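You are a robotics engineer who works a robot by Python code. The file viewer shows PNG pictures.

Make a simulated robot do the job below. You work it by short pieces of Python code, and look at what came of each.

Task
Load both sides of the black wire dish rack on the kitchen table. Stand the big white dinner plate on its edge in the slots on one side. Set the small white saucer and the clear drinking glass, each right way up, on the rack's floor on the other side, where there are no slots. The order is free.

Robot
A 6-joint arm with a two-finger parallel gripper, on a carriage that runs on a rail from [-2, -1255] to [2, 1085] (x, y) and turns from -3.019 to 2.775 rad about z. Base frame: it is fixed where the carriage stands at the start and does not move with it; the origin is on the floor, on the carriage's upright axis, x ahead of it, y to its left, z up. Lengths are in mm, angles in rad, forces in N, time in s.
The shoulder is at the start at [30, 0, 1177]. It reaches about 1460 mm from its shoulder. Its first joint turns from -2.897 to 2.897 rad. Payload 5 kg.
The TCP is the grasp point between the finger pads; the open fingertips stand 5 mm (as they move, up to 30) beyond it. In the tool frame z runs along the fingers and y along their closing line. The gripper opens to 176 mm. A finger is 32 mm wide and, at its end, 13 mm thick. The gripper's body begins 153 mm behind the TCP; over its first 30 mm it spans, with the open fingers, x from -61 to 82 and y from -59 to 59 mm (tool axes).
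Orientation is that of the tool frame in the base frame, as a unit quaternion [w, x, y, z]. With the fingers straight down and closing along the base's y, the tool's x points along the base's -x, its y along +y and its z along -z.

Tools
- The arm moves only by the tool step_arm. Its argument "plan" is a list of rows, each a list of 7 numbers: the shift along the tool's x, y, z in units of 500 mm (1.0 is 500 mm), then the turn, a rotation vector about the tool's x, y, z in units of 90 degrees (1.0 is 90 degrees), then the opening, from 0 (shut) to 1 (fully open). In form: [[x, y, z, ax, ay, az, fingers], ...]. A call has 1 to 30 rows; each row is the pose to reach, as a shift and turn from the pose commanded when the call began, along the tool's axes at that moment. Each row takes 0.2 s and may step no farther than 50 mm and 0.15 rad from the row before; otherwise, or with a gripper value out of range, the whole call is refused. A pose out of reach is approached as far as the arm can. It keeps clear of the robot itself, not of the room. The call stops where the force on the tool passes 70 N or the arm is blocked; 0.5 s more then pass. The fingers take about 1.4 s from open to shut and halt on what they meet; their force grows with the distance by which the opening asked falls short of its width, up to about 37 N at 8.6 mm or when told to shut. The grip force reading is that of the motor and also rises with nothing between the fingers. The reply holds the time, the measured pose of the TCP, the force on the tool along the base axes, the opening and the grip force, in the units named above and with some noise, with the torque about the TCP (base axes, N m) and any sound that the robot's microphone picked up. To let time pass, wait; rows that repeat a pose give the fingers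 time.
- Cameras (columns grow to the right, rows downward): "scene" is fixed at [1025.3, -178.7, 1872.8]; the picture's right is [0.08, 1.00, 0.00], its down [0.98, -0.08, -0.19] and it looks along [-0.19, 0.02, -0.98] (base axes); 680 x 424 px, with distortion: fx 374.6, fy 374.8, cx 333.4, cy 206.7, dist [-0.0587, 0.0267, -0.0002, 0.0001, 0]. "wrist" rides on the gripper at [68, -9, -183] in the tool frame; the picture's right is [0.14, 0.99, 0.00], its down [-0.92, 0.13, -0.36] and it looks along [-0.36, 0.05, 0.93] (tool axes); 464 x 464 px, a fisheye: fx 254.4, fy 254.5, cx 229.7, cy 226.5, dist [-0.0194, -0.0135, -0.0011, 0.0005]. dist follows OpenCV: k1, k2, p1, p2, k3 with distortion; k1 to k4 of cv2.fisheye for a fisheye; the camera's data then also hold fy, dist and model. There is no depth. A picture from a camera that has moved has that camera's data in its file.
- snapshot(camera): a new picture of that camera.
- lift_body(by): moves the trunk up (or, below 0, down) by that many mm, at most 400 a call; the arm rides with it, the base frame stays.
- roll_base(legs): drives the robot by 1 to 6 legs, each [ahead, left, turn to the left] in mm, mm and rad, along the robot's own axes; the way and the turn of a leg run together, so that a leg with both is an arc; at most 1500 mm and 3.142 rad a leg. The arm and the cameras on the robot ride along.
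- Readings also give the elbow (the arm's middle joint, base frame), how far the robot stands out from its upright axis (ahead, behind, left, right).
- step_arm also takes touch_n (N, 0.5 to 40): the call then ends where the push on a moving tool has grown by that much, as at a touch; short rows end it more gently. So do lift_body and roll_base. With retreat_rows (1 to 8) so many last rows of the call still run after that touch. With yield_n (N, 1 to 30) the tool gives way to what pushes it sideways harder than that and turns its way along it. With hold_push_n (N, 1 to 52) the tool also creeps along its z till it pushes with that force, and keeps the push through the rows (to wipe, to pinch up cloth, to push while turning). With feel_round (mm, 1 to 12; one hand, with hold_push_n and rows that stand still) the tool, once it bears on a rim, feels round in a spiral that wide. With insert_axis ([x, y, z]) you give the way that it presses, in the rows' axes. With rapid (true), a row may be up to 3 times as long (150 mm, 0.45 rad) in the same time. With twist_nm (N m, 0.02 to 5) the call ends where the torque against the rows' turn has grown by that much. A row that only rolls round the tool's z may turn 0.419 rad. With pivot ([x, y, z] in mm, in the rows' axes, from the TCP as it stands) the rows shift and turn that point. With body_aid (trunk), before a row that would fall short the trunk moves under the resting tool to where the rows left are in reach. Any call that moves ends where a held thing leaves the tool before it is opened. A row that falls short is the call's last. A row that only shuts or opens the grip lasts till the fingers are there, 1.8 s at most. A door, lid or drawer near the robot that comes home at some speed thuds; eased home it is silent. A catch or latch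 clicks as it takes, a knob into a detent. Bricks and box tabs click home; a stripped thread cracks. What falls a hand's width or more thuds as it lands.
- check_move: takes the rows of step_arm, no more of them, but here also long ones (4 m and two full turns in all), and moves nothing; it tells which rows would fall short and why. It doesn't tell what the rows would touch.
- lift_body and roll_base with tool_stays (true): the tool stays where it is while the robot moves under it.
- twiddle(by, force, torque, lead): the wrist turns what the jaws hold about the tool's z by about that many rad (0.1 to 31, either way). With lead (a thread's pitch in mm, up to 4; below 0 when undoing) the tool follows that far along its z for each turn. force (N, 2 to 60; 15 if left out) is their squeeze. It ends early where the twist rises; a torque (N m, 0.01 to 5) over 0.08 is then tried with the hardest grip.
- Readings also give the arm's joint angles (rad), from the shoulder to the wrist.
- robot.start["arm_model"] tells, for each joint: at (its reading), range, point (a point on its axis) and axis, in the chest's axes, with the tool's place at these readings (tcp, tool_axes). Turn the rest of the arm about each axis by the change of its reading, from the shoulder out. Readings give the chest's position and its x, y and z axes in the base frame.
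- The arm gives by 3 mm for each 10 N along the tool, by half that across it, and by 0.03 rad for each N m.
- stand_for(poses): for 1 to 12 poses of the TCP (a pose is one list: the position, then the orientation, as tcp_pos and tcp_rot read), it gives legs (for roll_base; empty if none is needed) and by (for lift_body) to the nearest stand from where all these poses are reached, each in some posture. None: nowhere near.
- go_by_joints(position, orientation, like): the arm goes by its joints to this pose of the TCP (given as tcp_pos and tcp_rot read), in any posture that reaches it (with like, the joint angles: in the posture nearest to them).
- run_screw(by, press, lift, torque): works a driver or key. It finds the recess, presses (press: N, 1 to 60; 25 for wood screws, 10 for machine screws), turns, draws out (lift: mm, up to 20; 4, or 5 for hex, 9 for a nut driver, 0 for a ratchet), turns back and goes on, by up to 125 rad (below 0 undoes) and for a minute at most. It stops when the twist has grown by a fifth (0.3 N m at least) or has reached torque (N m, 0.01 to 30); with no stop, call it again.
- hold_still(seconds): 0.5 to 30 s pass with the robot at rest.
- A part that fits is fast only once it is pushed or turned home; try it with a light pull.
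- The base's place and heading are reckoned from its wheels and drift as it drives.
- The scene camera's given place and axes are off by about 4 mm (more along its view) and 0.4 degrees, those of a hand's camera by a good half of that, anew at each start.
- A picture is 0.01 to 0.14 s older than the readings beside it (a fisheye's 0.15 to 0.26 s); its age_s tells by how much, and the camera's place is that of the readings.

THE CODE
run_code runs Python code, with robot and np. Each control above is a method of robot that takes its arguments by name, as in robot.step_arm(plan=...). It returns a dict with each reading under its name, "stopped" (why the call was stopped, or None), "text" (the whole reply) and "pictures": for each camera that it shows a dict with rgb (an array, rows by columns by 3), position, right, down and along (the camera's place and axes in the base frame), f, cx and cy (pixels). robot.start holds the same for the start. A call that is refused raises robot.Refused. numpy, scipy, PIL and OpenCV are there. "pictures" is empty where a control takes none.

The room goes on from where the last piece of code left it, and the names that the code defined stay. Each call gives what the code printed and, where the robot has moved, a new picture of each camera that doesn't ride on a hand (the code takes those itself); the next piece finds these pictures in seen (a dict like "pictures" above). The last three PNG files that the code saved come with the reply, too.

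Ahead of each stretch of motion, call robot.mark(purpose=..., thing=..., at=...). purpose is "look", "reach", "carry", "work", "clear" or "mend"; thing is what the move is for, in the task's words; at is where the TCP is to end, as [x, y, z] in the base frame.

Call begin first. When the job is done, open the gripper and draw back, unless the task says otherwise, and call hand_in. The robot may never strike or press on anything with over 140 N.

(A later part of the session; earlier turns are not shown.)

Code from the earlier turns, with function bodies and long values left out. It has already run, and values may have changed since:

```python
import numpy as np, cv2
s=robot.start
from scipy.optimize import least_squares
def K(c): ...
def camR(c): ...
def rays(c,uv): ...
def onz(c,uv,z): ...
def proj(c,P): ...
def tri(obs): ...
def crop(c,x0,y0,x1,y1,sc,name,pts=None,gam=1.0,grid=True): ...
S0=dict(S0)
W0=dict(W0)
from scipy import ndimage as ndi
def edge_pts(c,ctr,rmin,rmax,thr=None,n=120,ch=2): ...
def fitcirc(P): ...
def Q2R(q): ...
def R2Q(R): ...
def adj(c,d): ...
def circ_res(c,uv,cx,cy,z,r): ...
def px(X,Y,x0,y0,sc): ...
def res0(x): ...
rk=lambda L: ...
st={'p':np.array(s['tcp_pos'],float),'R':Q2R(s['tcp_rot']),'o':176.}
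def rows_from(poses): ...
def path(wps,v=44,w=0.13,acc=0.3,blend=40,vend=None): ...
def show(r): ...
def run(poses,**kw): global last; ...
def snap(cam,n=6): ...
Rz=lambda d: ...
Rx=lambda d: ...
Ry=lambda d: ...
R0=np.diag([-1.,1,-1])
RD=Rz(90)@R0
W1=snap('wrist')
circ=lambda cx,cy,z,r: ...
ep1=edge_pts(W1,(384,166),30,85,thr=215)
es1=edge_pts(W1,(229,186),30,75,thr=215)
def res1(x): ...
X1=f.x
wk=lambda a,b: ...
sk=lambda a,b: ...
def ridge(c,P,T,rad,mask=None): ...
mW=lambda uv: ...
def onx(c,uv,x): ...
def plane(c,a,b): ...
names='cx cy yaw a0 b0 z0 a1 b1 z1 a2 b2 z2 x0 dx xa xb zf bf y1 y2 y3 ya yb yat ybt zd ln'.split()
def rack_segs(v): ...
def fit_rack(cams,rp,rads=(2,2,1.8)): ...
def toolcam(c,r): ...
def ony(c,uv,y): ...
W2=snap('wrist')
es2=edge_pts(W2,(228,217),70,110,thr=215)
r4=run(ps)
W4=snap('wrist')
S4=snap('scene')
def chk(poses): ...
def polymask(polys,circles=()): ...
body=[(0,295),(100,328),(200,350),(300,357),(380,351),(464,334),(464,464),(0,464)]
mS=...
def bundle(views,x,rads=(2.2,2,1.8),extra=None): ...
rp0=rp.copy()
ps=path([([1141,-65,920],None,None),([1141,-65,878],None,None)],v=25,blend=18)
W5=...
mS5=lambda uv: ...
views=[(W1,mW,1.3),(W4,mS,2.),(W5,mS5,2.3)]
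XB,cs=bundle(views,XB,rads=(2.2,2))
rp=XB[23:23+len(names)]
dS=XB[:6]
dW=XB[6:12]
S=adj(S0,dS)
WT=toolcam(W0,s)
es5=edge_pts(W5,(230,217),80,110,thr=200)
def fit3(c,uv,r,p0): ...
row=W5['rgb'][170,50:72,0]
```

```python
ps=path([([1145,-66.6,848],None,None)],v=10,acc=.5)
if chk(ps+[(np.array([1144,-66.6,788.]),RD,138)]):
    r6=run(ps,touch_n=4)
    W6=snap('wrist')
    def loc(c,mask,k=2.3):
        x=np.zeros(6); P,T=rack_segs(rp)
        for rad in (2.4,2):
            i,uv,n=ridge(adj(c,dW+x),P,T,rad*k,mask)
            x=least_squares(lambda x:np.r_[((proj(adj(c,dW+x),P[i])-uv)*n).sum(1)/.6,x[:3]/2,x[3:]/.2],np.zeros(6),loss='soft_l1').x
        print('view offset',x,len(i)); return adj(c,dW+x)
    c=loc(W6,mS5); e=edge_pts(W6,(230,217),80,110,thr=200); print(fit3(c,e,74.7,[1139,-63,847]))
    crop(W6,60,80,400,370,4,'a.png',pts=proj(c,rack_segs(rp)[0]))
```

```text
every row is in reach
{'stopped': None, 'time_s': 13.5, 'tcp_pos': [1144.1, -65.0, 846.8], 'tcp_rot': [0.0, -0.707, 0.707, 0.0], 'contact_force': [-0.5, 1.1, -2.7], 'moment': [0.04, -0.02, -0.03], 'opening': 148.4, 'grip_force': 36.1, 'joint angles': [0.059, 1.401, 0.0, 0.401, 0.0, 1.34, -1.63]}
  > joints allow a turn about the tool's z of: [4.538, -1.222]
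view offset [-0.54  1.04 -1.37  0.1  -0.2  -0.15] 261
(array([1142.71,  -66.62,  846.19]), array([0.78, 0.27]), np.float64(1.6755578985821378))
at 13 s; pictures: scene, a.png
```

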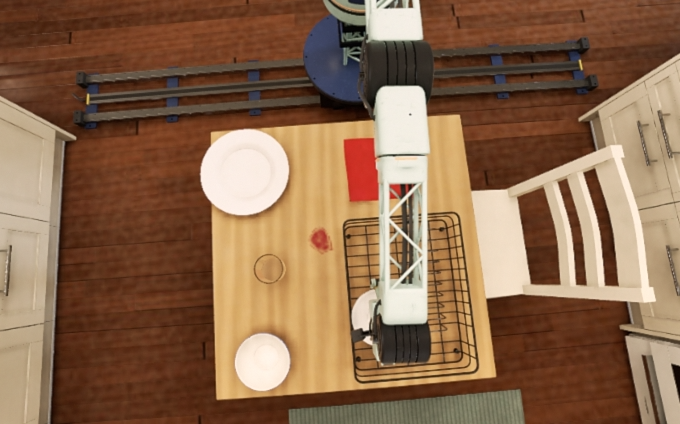

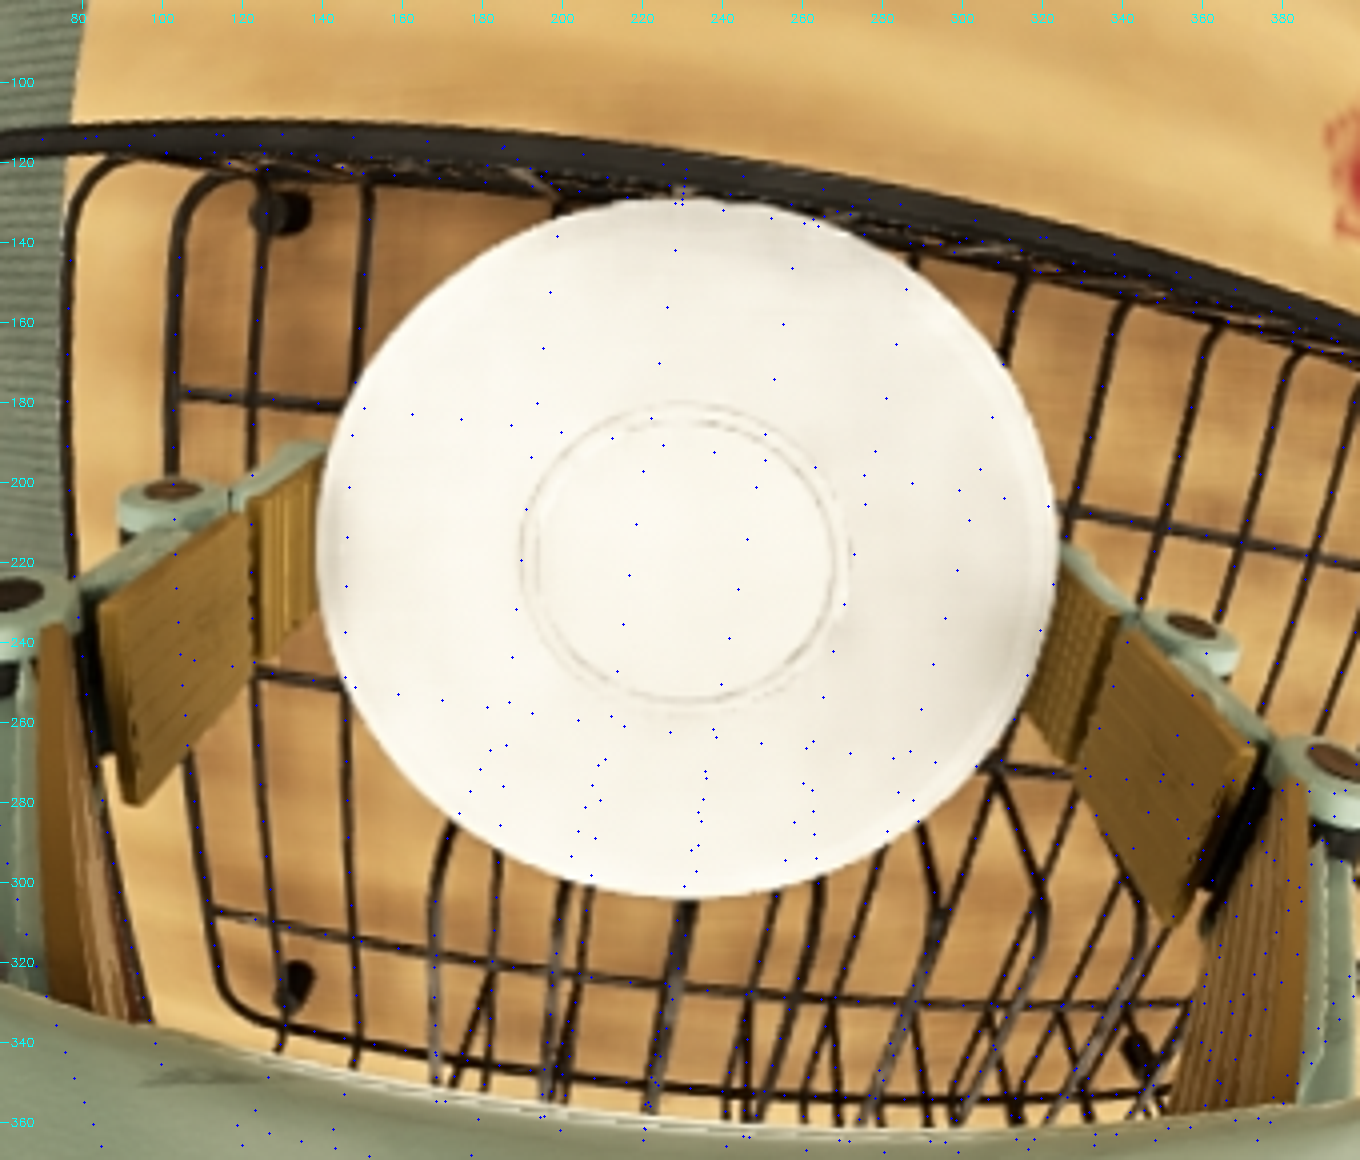

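```python
r7=run(path([([1145,-66.3,820],None,None),([1142.5,-66.3,788],None,None)],v=4,acc=1,blend=4),touch_n=4)
W7=snap('wrist')
c=loc(W7,mS5); e=edge_pts(W7,(230,217),80,110,thr=190); print(fit3(c,e,74.7,[1139,-63,r7['tcp_pos'][2]]))
crop(W7,60,80,400,370,4,'a.png',pts=proj(c,rack_segs(rp)[0]))
```

```text
{'stopped': "stopped in row 6: the force on the tool changed by as much as was asked; the commanded pose now lies on the row's line, as far along as the tool got", 'time_s': 15.1, 'tcp_pos': [1143.6, -66.7, 833.8], 'tcp_rot': [0.0, 0.707, -0.707, 0.0], 'contact_force': [0.6, 1.6, -0.3], 'moment': [-0.06, 0.0, 0.01], 'opening': 148.4, 'grip_force': 35.2, 'joint angles': [0.059, 1.407, 0.0, 0.414, 0.0, 1.321, -1.632]}
  > joints allow a turn about the tool's z of: [4.538, -1.222]
  > stopped in row 6: the force on the tool changed by as much as was asked; the commanded pose now lies on the row's line, as far along as the tool got
view offset [ 0.6   0.2  -1.61  0.3  -0.34 -0.02] 237
(array([1141.93,  -66.94,  833.5 ]), array([0.47, 4.99]), np.float64(0.8379543782552664))
at 15 s; pictures: scene, a.png
```

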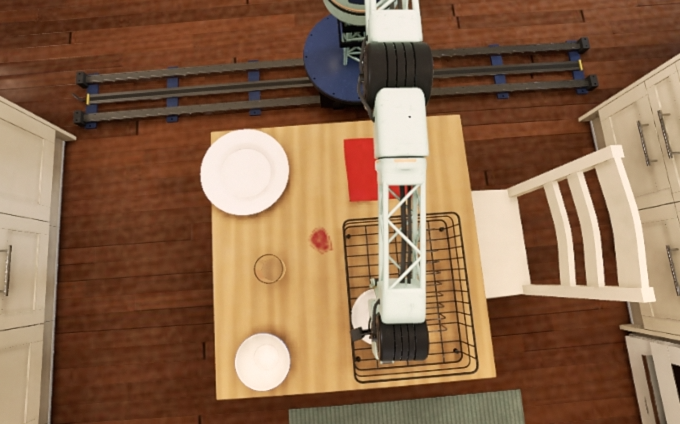

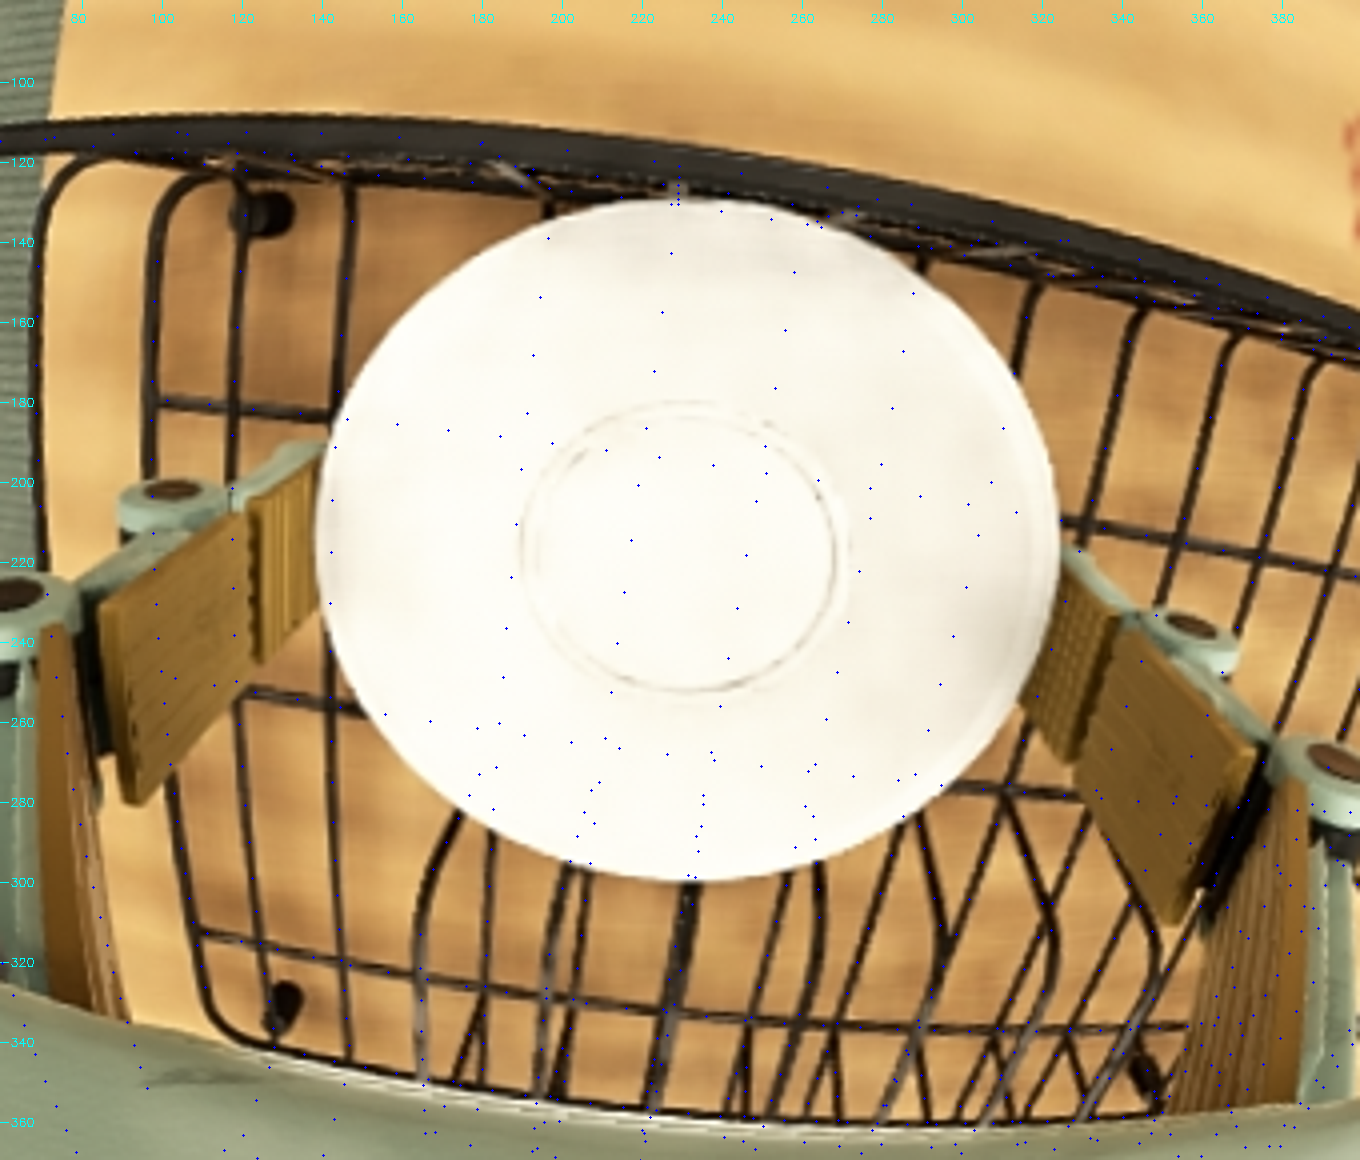

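```python
st['R']=RD; p=st['p'].copy()
r8=run(path([(p+[0,1.5,-2],None,None),(p+[-1.5,2.9,-46],None,None)],v=3,acc=1,blend=1),touch_n=4)
def look_saucer(r):
    W=snap('wrist'); c=loc(W,mS5); e=edge_pts(W,(230,217),70,110,thr=190); print(fit3(c,e,74.7,[1139,-63,r['tcp_pos'][2]]))
    crop(W,60,80,400,370,4,'a.png',pts=proj(c,rack_segs(rp)[0])); return W
W8=look_saucer(r8)
```

```text
{'stopped': "stopped in row 14: the force on the tool changed by as much as was asked; the commanded pose now lies on the row's line, as far along as the tool got", 'time_s': 18.4, 'tcp_pos': [1144.3, -63.2, 798.6], 'tcp_rot': [0.0, 0.707, -0.707, -0.001], 'contact_force': [-1.9, -2.8, -0.9], 'moment': [-0.02, 0.0, 0.06], 'opening': 148.4, 'grip_force': 35.4, 'joint angles': [0.058, 1.442, 0.0, 0.405, 0.002, 1.295, -1.63]}
  > joints allow a turn about the tool's z of: [4.538, -1.396]
  > stopped in row 14: the force on the tool changed by as much as was asked; the commanded pose now lies on the row's line, as far along as the tool got
view offset [-0.66  0.48 -1.69  0.07 -0.39 -0.31] 192
(array([1141.5 ,  -64.43,  799.46]), array([0.42, 5.35]), np.float64(1.479025393708514))
at 18 s; pictures: scene, a.png
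```

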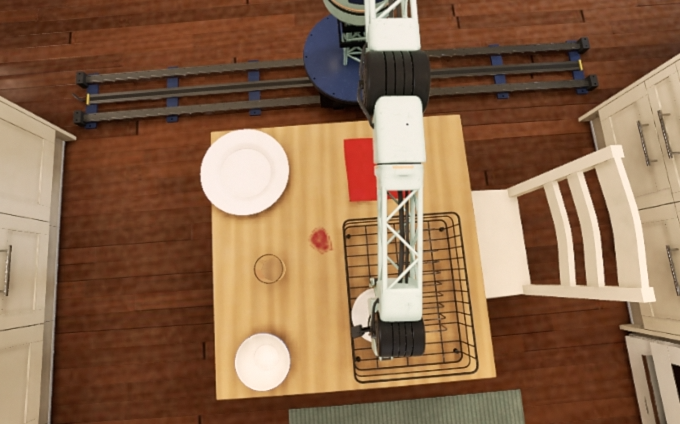

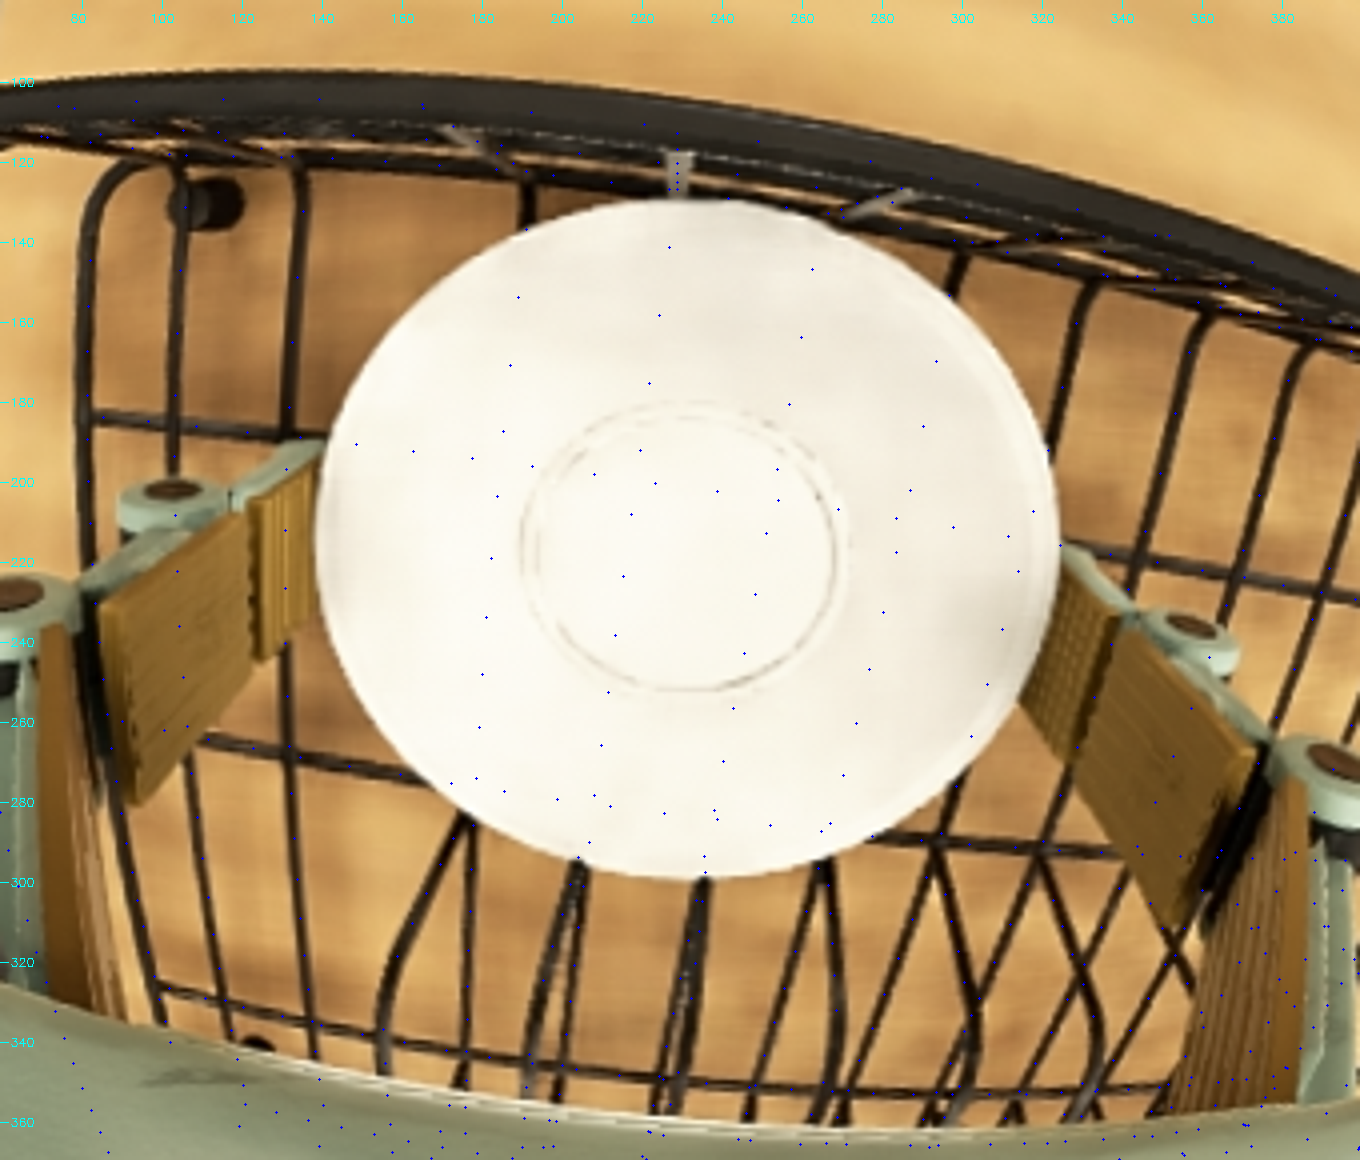

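```python
st['R']=RD; p=st['p'].copy()
r9=run(path([(p+[-1.5,-0.6,-1.5],None,None),(p+[-2,-0.6,-9],None,None)],v=1.5,acc=1,blend=.5),touch_n=7)
W9=look_saucer(r9)
# the glass, from the scene camera and the earlier wrist picture
def dark_ring(c,ctr,rmin,rmax,n=60):
    im=c['rgb'][:,:,1].astype(float); out=[]
    for a in np.linspace(0,2*np.pi,n,endpoint=False):
        r=np.arange(rmin,rmax,0.1); u=ctr[0]+r*np.cos(a); v=ctr[1]+r*np.sin(a)
        i=ndi.map_coordinates(im,[v,u],order=3).argmin(); out.append((u[i],v[i]))
    return np.array(out)
g1=dark_ring(S4,(268,268.4),12,17); g2=dark_ring(W4,(374,39),15,36)
f=least_squares(lambda x:np.r_[circ_res(S,g1,*x),circ_res(cs[2],g2,*x)],[993,-355,838,40]); print('glass rim',f.x,f.fun.std())
gb=np.array([px(a,b,0,0,3) for a,b in [(992,112),(984,145),(994,180),(1025,208),(1058,219)]])
print(np.array(fitcirc(onz(cs[2],gb,747))), np.linalg.norm(onz(cs[2],gb,747)[:,:2]-f.x[:2],axis=1))
```

```text
{'stopped': "stopped in row 7: the force on the tool changed by as much as was asked; the commanded pose now lies on the row's line, as far along as the tool got", 'time_s': 20.4, 'tcp_pos': [1142.5, -63.0, 792.7], 'tcp_rot': [0.0, -0.707, 0.707, 0.001], 'contact_force': [-1.3, -0.8, 0.2], 'moment': [0.0, 0.0, 0.04], 'opening': 148.4, 'grip_force': 35.3, 'joint angles': [0.058, 1.442, 0.0, 0.415, 0.002, 1.285, -1.63]}
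  > joints allow a turn about the tool's z of: [4.538, -1.396]
  > stopped in row 7: the force on the tool changed by as much as was asked; the commanded pose now lies on the row's line, as far along as the tool got
view offset [ 1.64  0.6  -1.82  0.1  -0.35 -0.02] 165
(array([1140.73,  -64.62,  793.91]), array([0.57, 3.03]), np.float64(1.4251910581954221))
glass rim [ 994.33 -354.85  842.17   39.34] 2.437237198136788
[ 993.34 -357.12   35.89    0.55] [36.58 33.75 34.41 33.3  34.02]
at 20 s; pictures: scene, a.png
```

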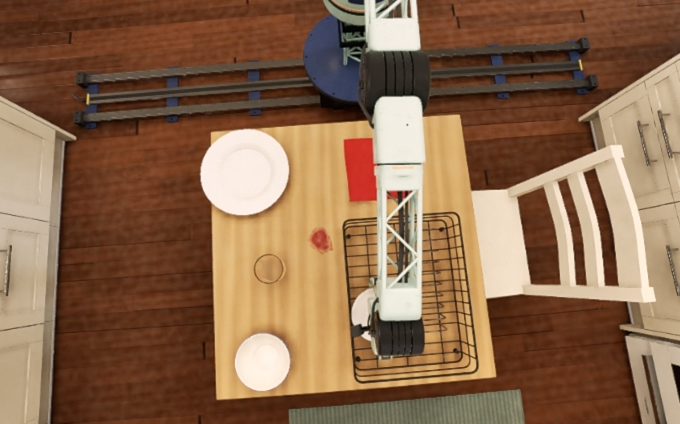

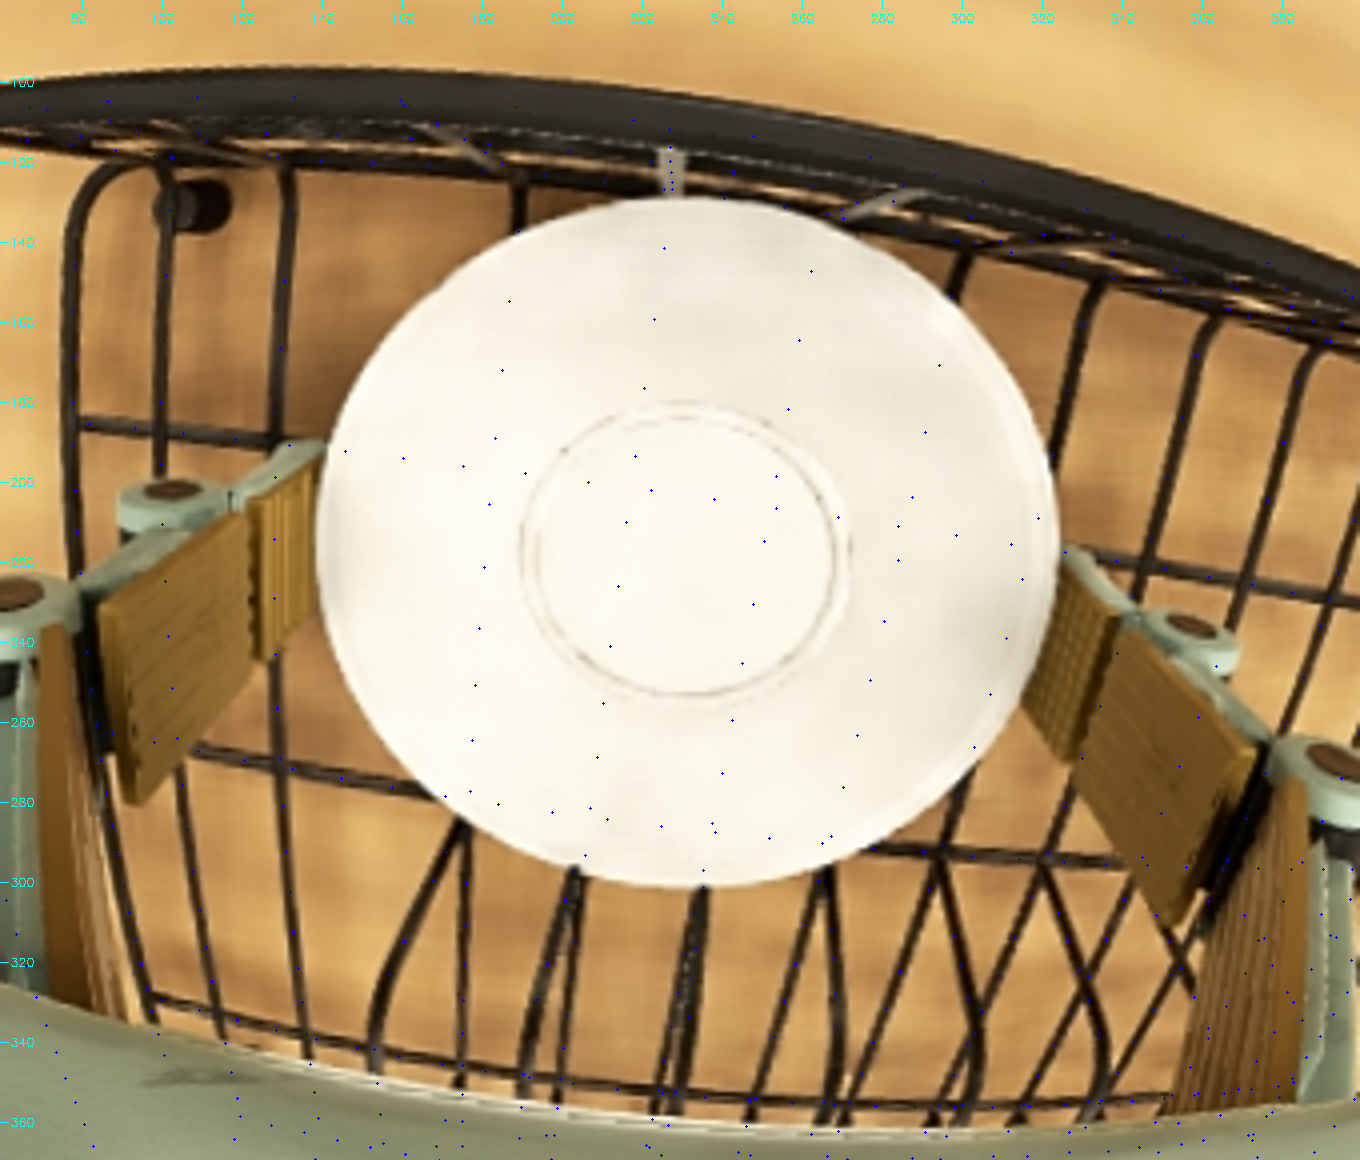

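```python
st['R']=RD; p=st['p'].copy()
r10=run([(p+[-.5,0,-1.5],RD,138),(p+[-1,0,-3.5],RD,138)])
W10=look_saucer(r10)
```

```text
{'stopped': None, 'time_s': 21.1, 'tcp_pos': [1139.8, -63.6, 793.5], 'tcp_rot': [-0.002, 0.707, -0.707, 0.0], 'contact_force': [1.0, 0.0, 2.2], 'moment': [0.13, -0.12, -0.05], 'opening': 148.4, 'grip_force': 35.2, 'joint angles': [0.058, 1.431, 0.0, 0.442, 0.003, 1.265, -1.63]}
  > joints allow a turn about the tool's z of: [4.538, -1.396]
view offset [-0.16  2.17 -3.59  0.24 -0.25 -0.11] 164
(array([1139.94,  -64.63,  793.85]), array([0.43, 2.92]), np.float64(1.5249298560918065))
at 21 s; pictures: scene, a.png
```

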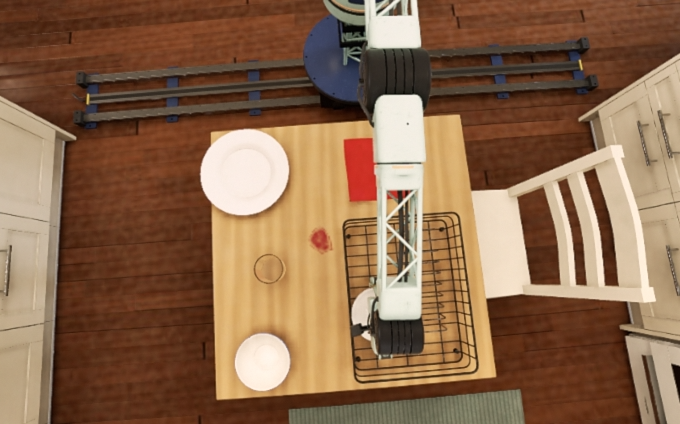

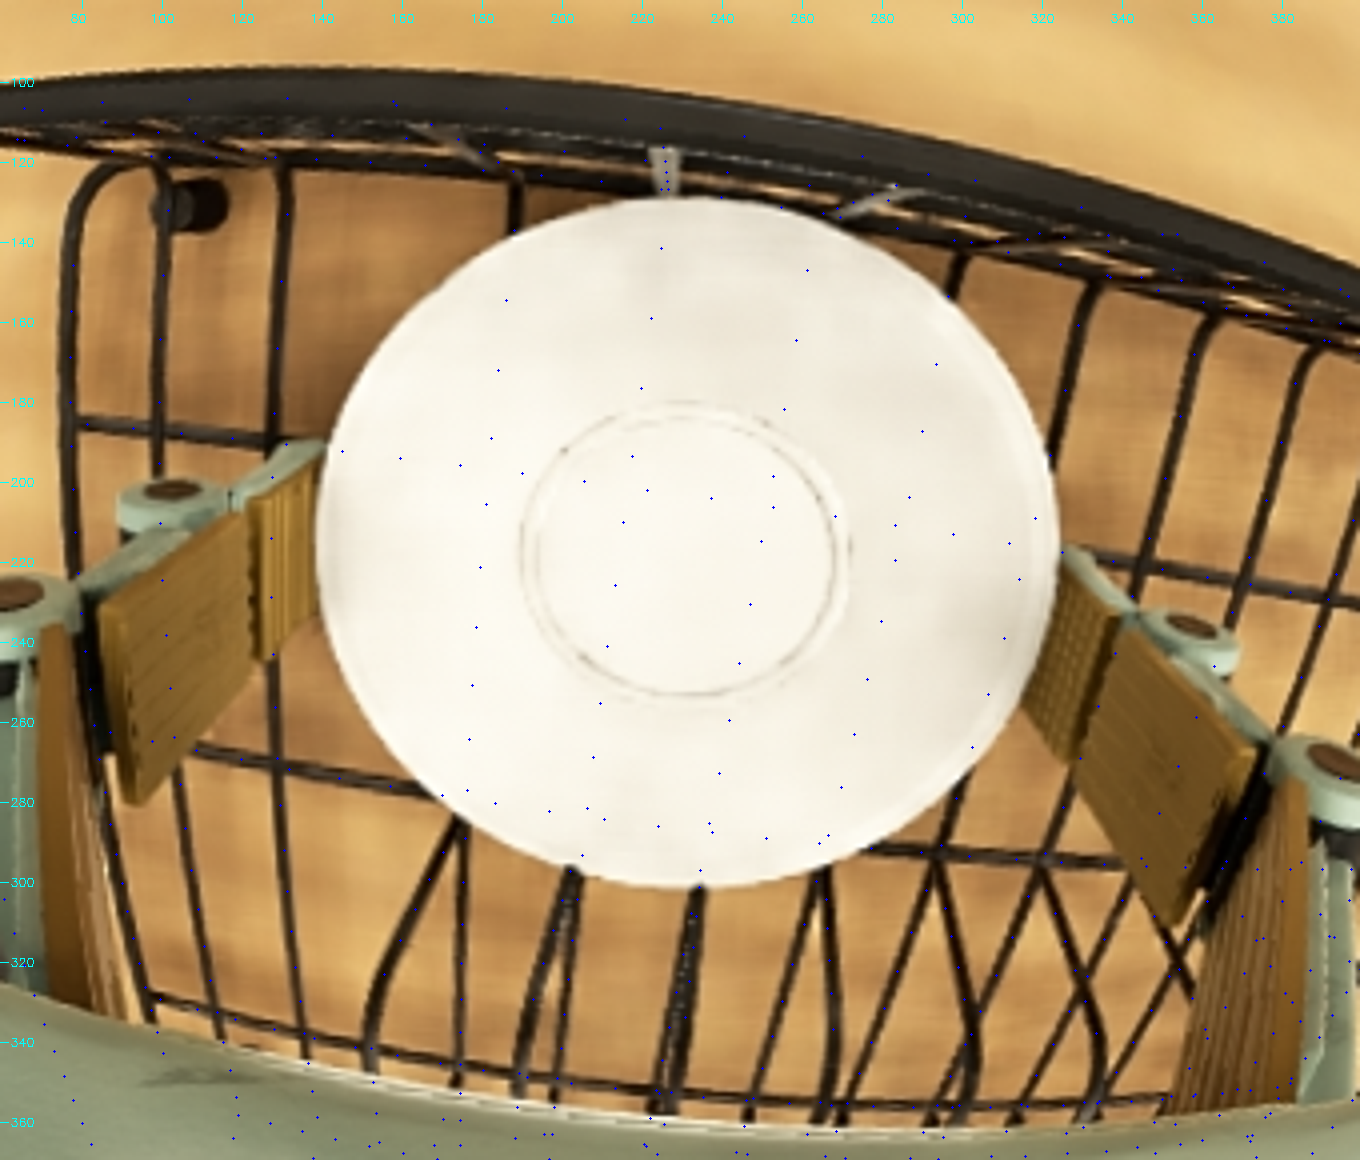

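```python
f=least_squares(lambda x:np.r_[circ_res(S,g1,*x),circ_res(cs[2],g2,*x)],[993,-355,838,40],loss='cauchy',f_scale=.3); print('glass rim',f.x)
RG=Rz(45)@R0
p=st['p'].copy()
robot.mark(purpose='clear',thing='small white saucer',at=[1138,-64,915])
r11=run([(p+[0,0,1],RD,164)])
W11=look_saucer(r11)
```

```text
glass rim [ 993.66 -354.89  838.91   38.65]
{'stopped': None, 'time_s': 21.8, 'tcp_pos': [1140.0, -63.3, 791.3], 'tcp_rot': [-0.003, 0.707, -0.707, 0.0], 'contact_force': [-0.6, 0.1, 0.4], 'moment': [0.03, -0.02, -0.03], 'opening': 163.5, 'grip_force': 0.0, 'joint angles': [0.059, 1.428, 0.0, 0.457, 0.003, 1.253, -1.63]}
  > joints allow a turn about the tool's z of: [4.538, -1.396]
view offset [ 0.81  0.8  -2.07  0.19 -0.43 -0.16] 161
(array([1139.79,  -64.31,  793.89]), array([0.15, 3.  ]), np.float64(0.2056268511612794))
at 22 s; pictures: scene, a.png
```

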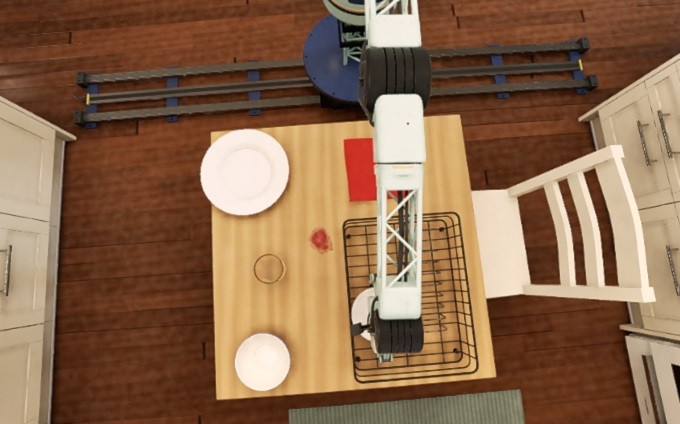

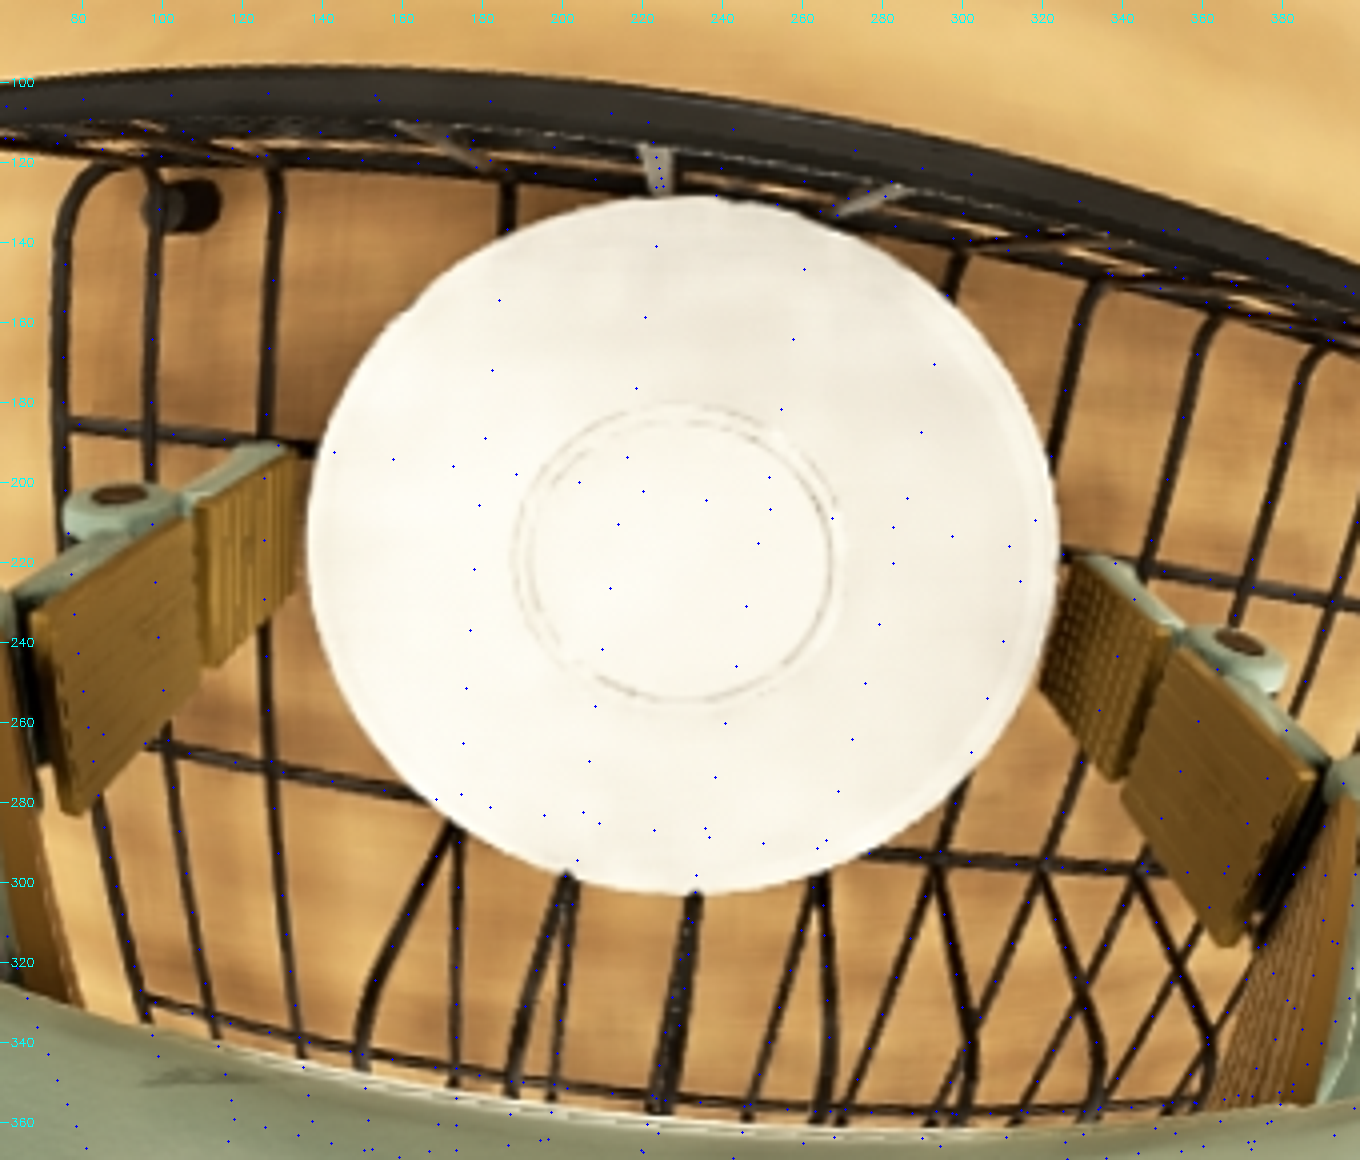

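```python
robot.mark(purpose='work',thing='small white saucer',at=[1140,-79,806])
p=st['p'].copy()
ps=[(np.array([1141,-63,801.]),RD,164),(np.array([1141,-64,816.]),RD,164),(np.array([1141,-67,828.]),RD,142),(np.array([1141,-71,834.]),RD,118),(np.array([1141,-75,835.]),RD,94),(np.array([1141,-78,833.]),RD,70),(np.array([1141,-79,829.]),RD,46),(np.array([1141,-79,823.]),RD,24)]
if chk(ps):
    run(ps)
    r12=run(path([([1141,-79,799],None,None)],v=2.5,acc=1),touch_n=12)
    W12=snap('wrist'); crop(W12,60,80,400,370,4,'a.png')
```

```text
every row is in reach
{'stopped': None, 'time_s': 23.9, 'tcp_pos': [1139.2, -80.5, 824.2], 'tcp_rot': [-0.002, 0.708, -0.706, 0.001], 'contact_force': [1.1, 0.4, 0.1], 'moment': [-0.03, -0.01, 0.0], 'opening': 23.3, 'grip_force': 0.1, 'joint angles': [0.072, 1.395, 0.0, 0.463, 0.002, 1.279, -1.644]}
  > joints allow a turn about the tool's z of: [4.538, -1.222]
{'stopped': "stopped in row 10: the force on the tool changed by as much as was asked; the commanded pose now lies on the row's line, as far along as the tool got", 'time_s': 26.3, 'tcp_pos': [1140.5, -79.7, 811.4], 'tcp_rot': [-0.001, 0.708, -0.707, 0.001], 'contact_force': [-0.3, -0.1, 2.1], 'moment': [0.0, 0.06, 0.02], 'opening': 23.3, 'grip_force': 0.0, 'joint angles': [0.072, 1.41, 0.0, 0.452, 0.0, 1.274, -1.644]}
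  > joints allow a turn about the tool's z of: [4.538, -1.222]
  > stopped in row 10: the force on the tool changed by as much as was asked; the commanded pose now lies on the row's line, as far along as the tool got
at 26 s; pictures: scene, a.png
```

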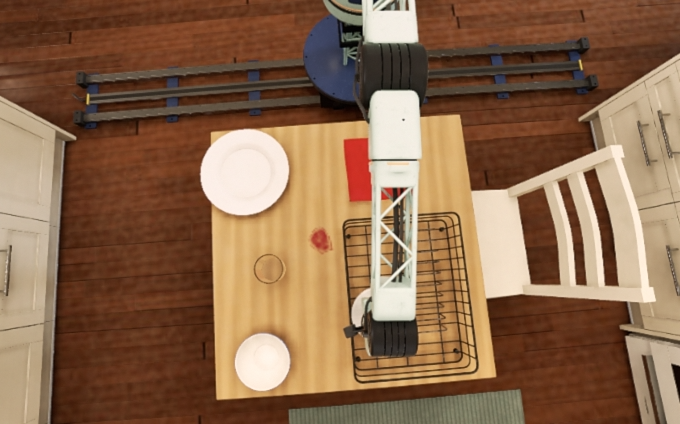

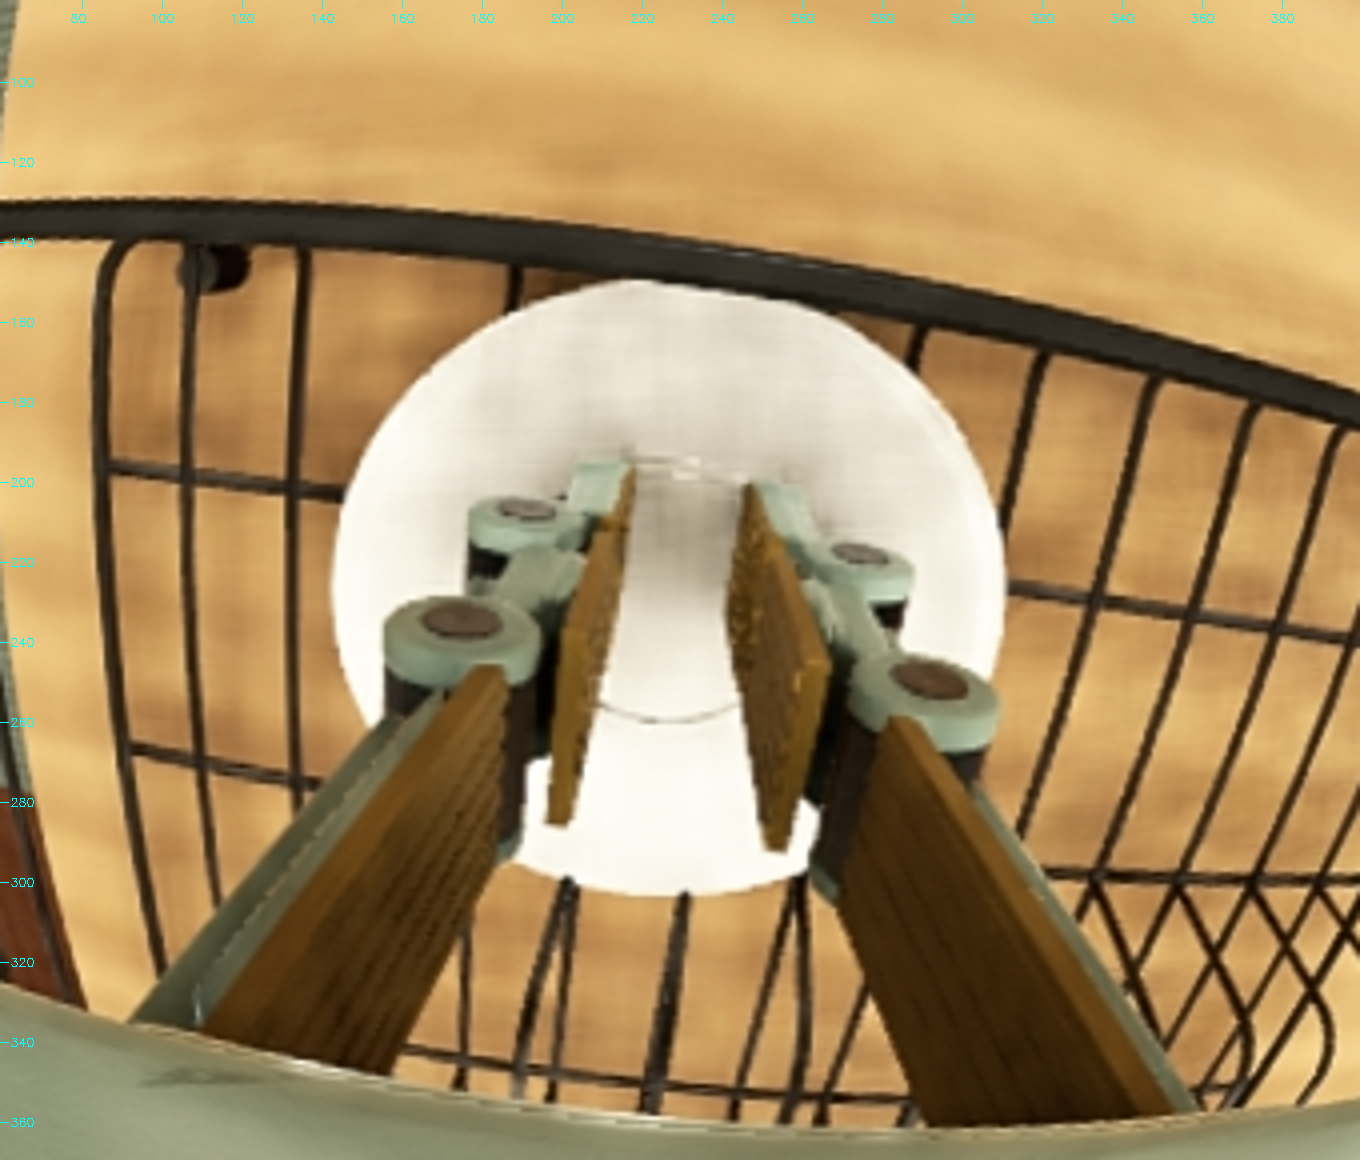

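```python
m12=polymask([body,[(180,190),(290,210),(310,250),(360,360),(80,340),(150,235)],[(0,100),(464,100),(464,215),(350,180),(230,155),(100,145),(0,145)]],[((227,226),(90,82))])
c=loc(W12,m12); e=edge_pts(W12,(227,226),72,100,thr=170)
e=e[(e[:,1]>160)&~((e[:,1]>250)&((e[:,0]<190)|(e[:,0]>255)))]
print(fit3(c,e,74.7,[1139,-63,793]))
crop(W12,60,80,400,370,4,'a.png',pts=e)
tp=[px(a,b,60,80,4) for a,b in [(634,466),(745,484)]]; print(onx(WT,tp,16))
```

```text
view offset [ 0.79  0.68 -2.71  0.21 -0.26 -0.01] 195
(array([1140.25,  -64.84,  793.45]), array([-0.86,  2.22]), np.float64(0.9973165028277078))
[[ 16.   -12.91  27.28]
 [ 16.    10.77  24.7 ]]
at 26 s; pictures: a.png
```

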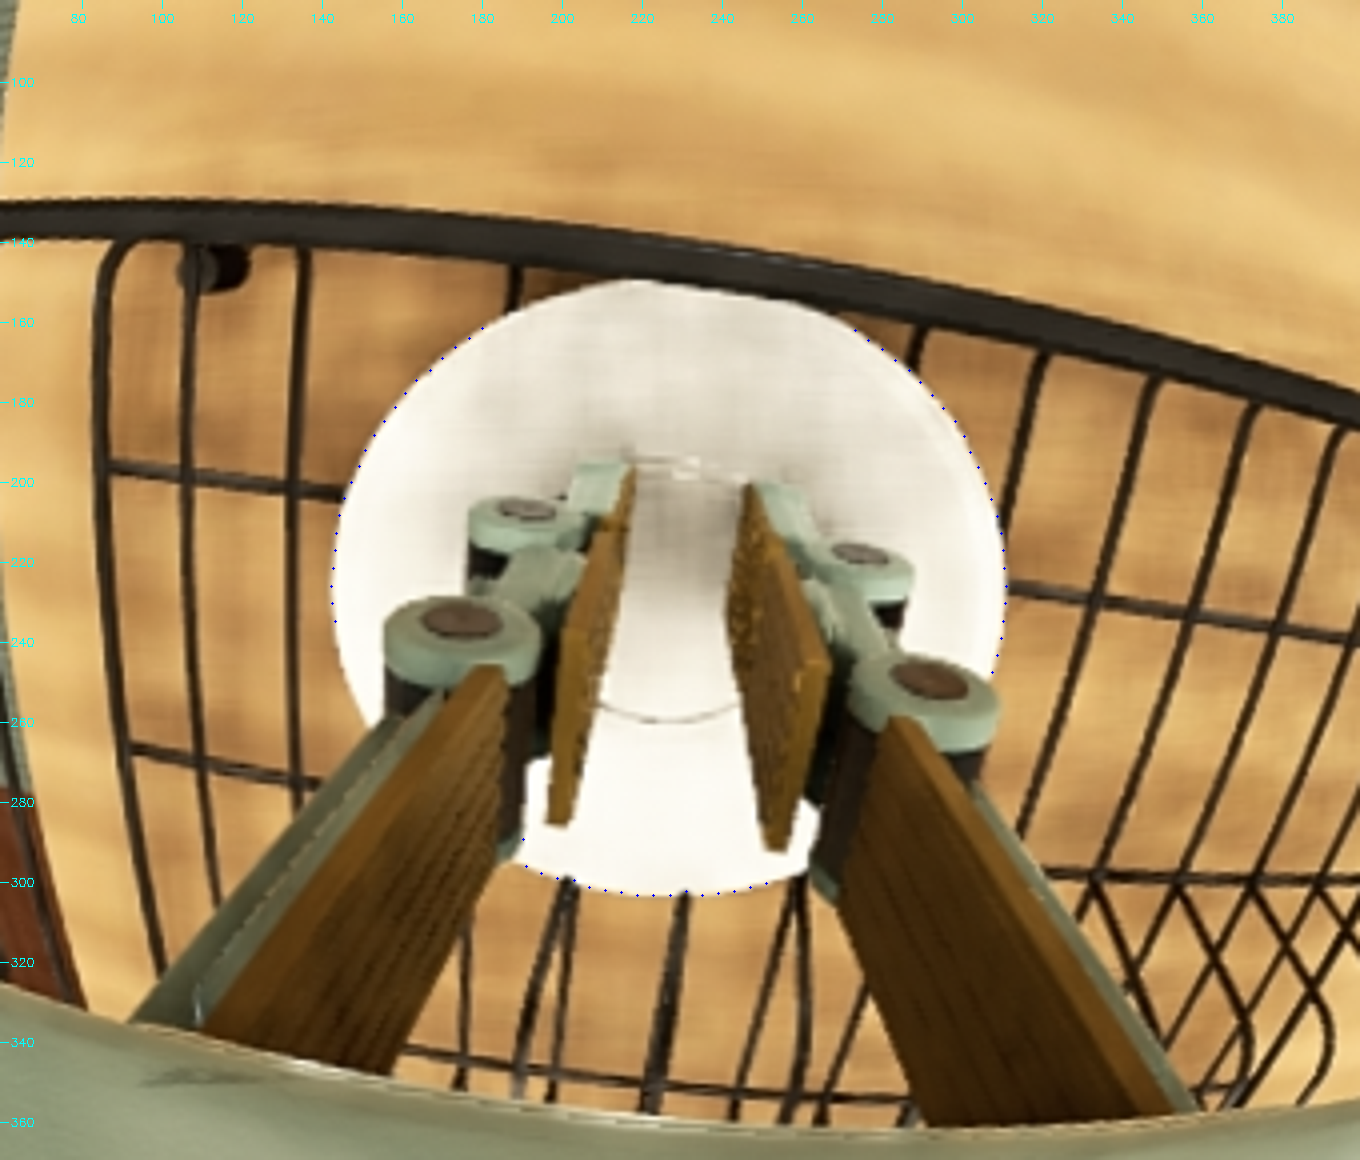

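```python
rg=dark_ring(W2,(226.7,217.5),33,39.5); 
for z in (8,11,14,17,20): 
    f=least_squares(lambda x:circ_res(WT,rg,x[0],x[1],z,x[2]),[0,0,32],loss='cauchy',f_scale=.3); print(z,f.x)
print('rim',fit3(WT,es2,74.7,[0,0,0]))
crop(W2,170,165,285,270,10,'a.png',gam=10)
crop(W0,280,315,360,370,16,'b.png')
crop(W4,320,5,410,85,14,'c.png',pts=np.r_[proj(cs[2],circ(993.66,-354.89,838.9,38.65)),proj(cs[2],circ(993.66,-354.89,746,34))])
```

```text
8 [ 1.29 -3.04 29.96]
11 [ 1.85 -3.41 31.9 ]
14 [ 0.79 -3.29 32.39]
17 [-0.26 -3.17 32.89]
20 [-1.32 -3.05 33.38]
rim (array([-0.97, -2.22,  0.37]), array([ 0.02, -0.78]), np.float64(0.16550602794859864))
at 26 s; pictures: a.png, b.png, c.png
```

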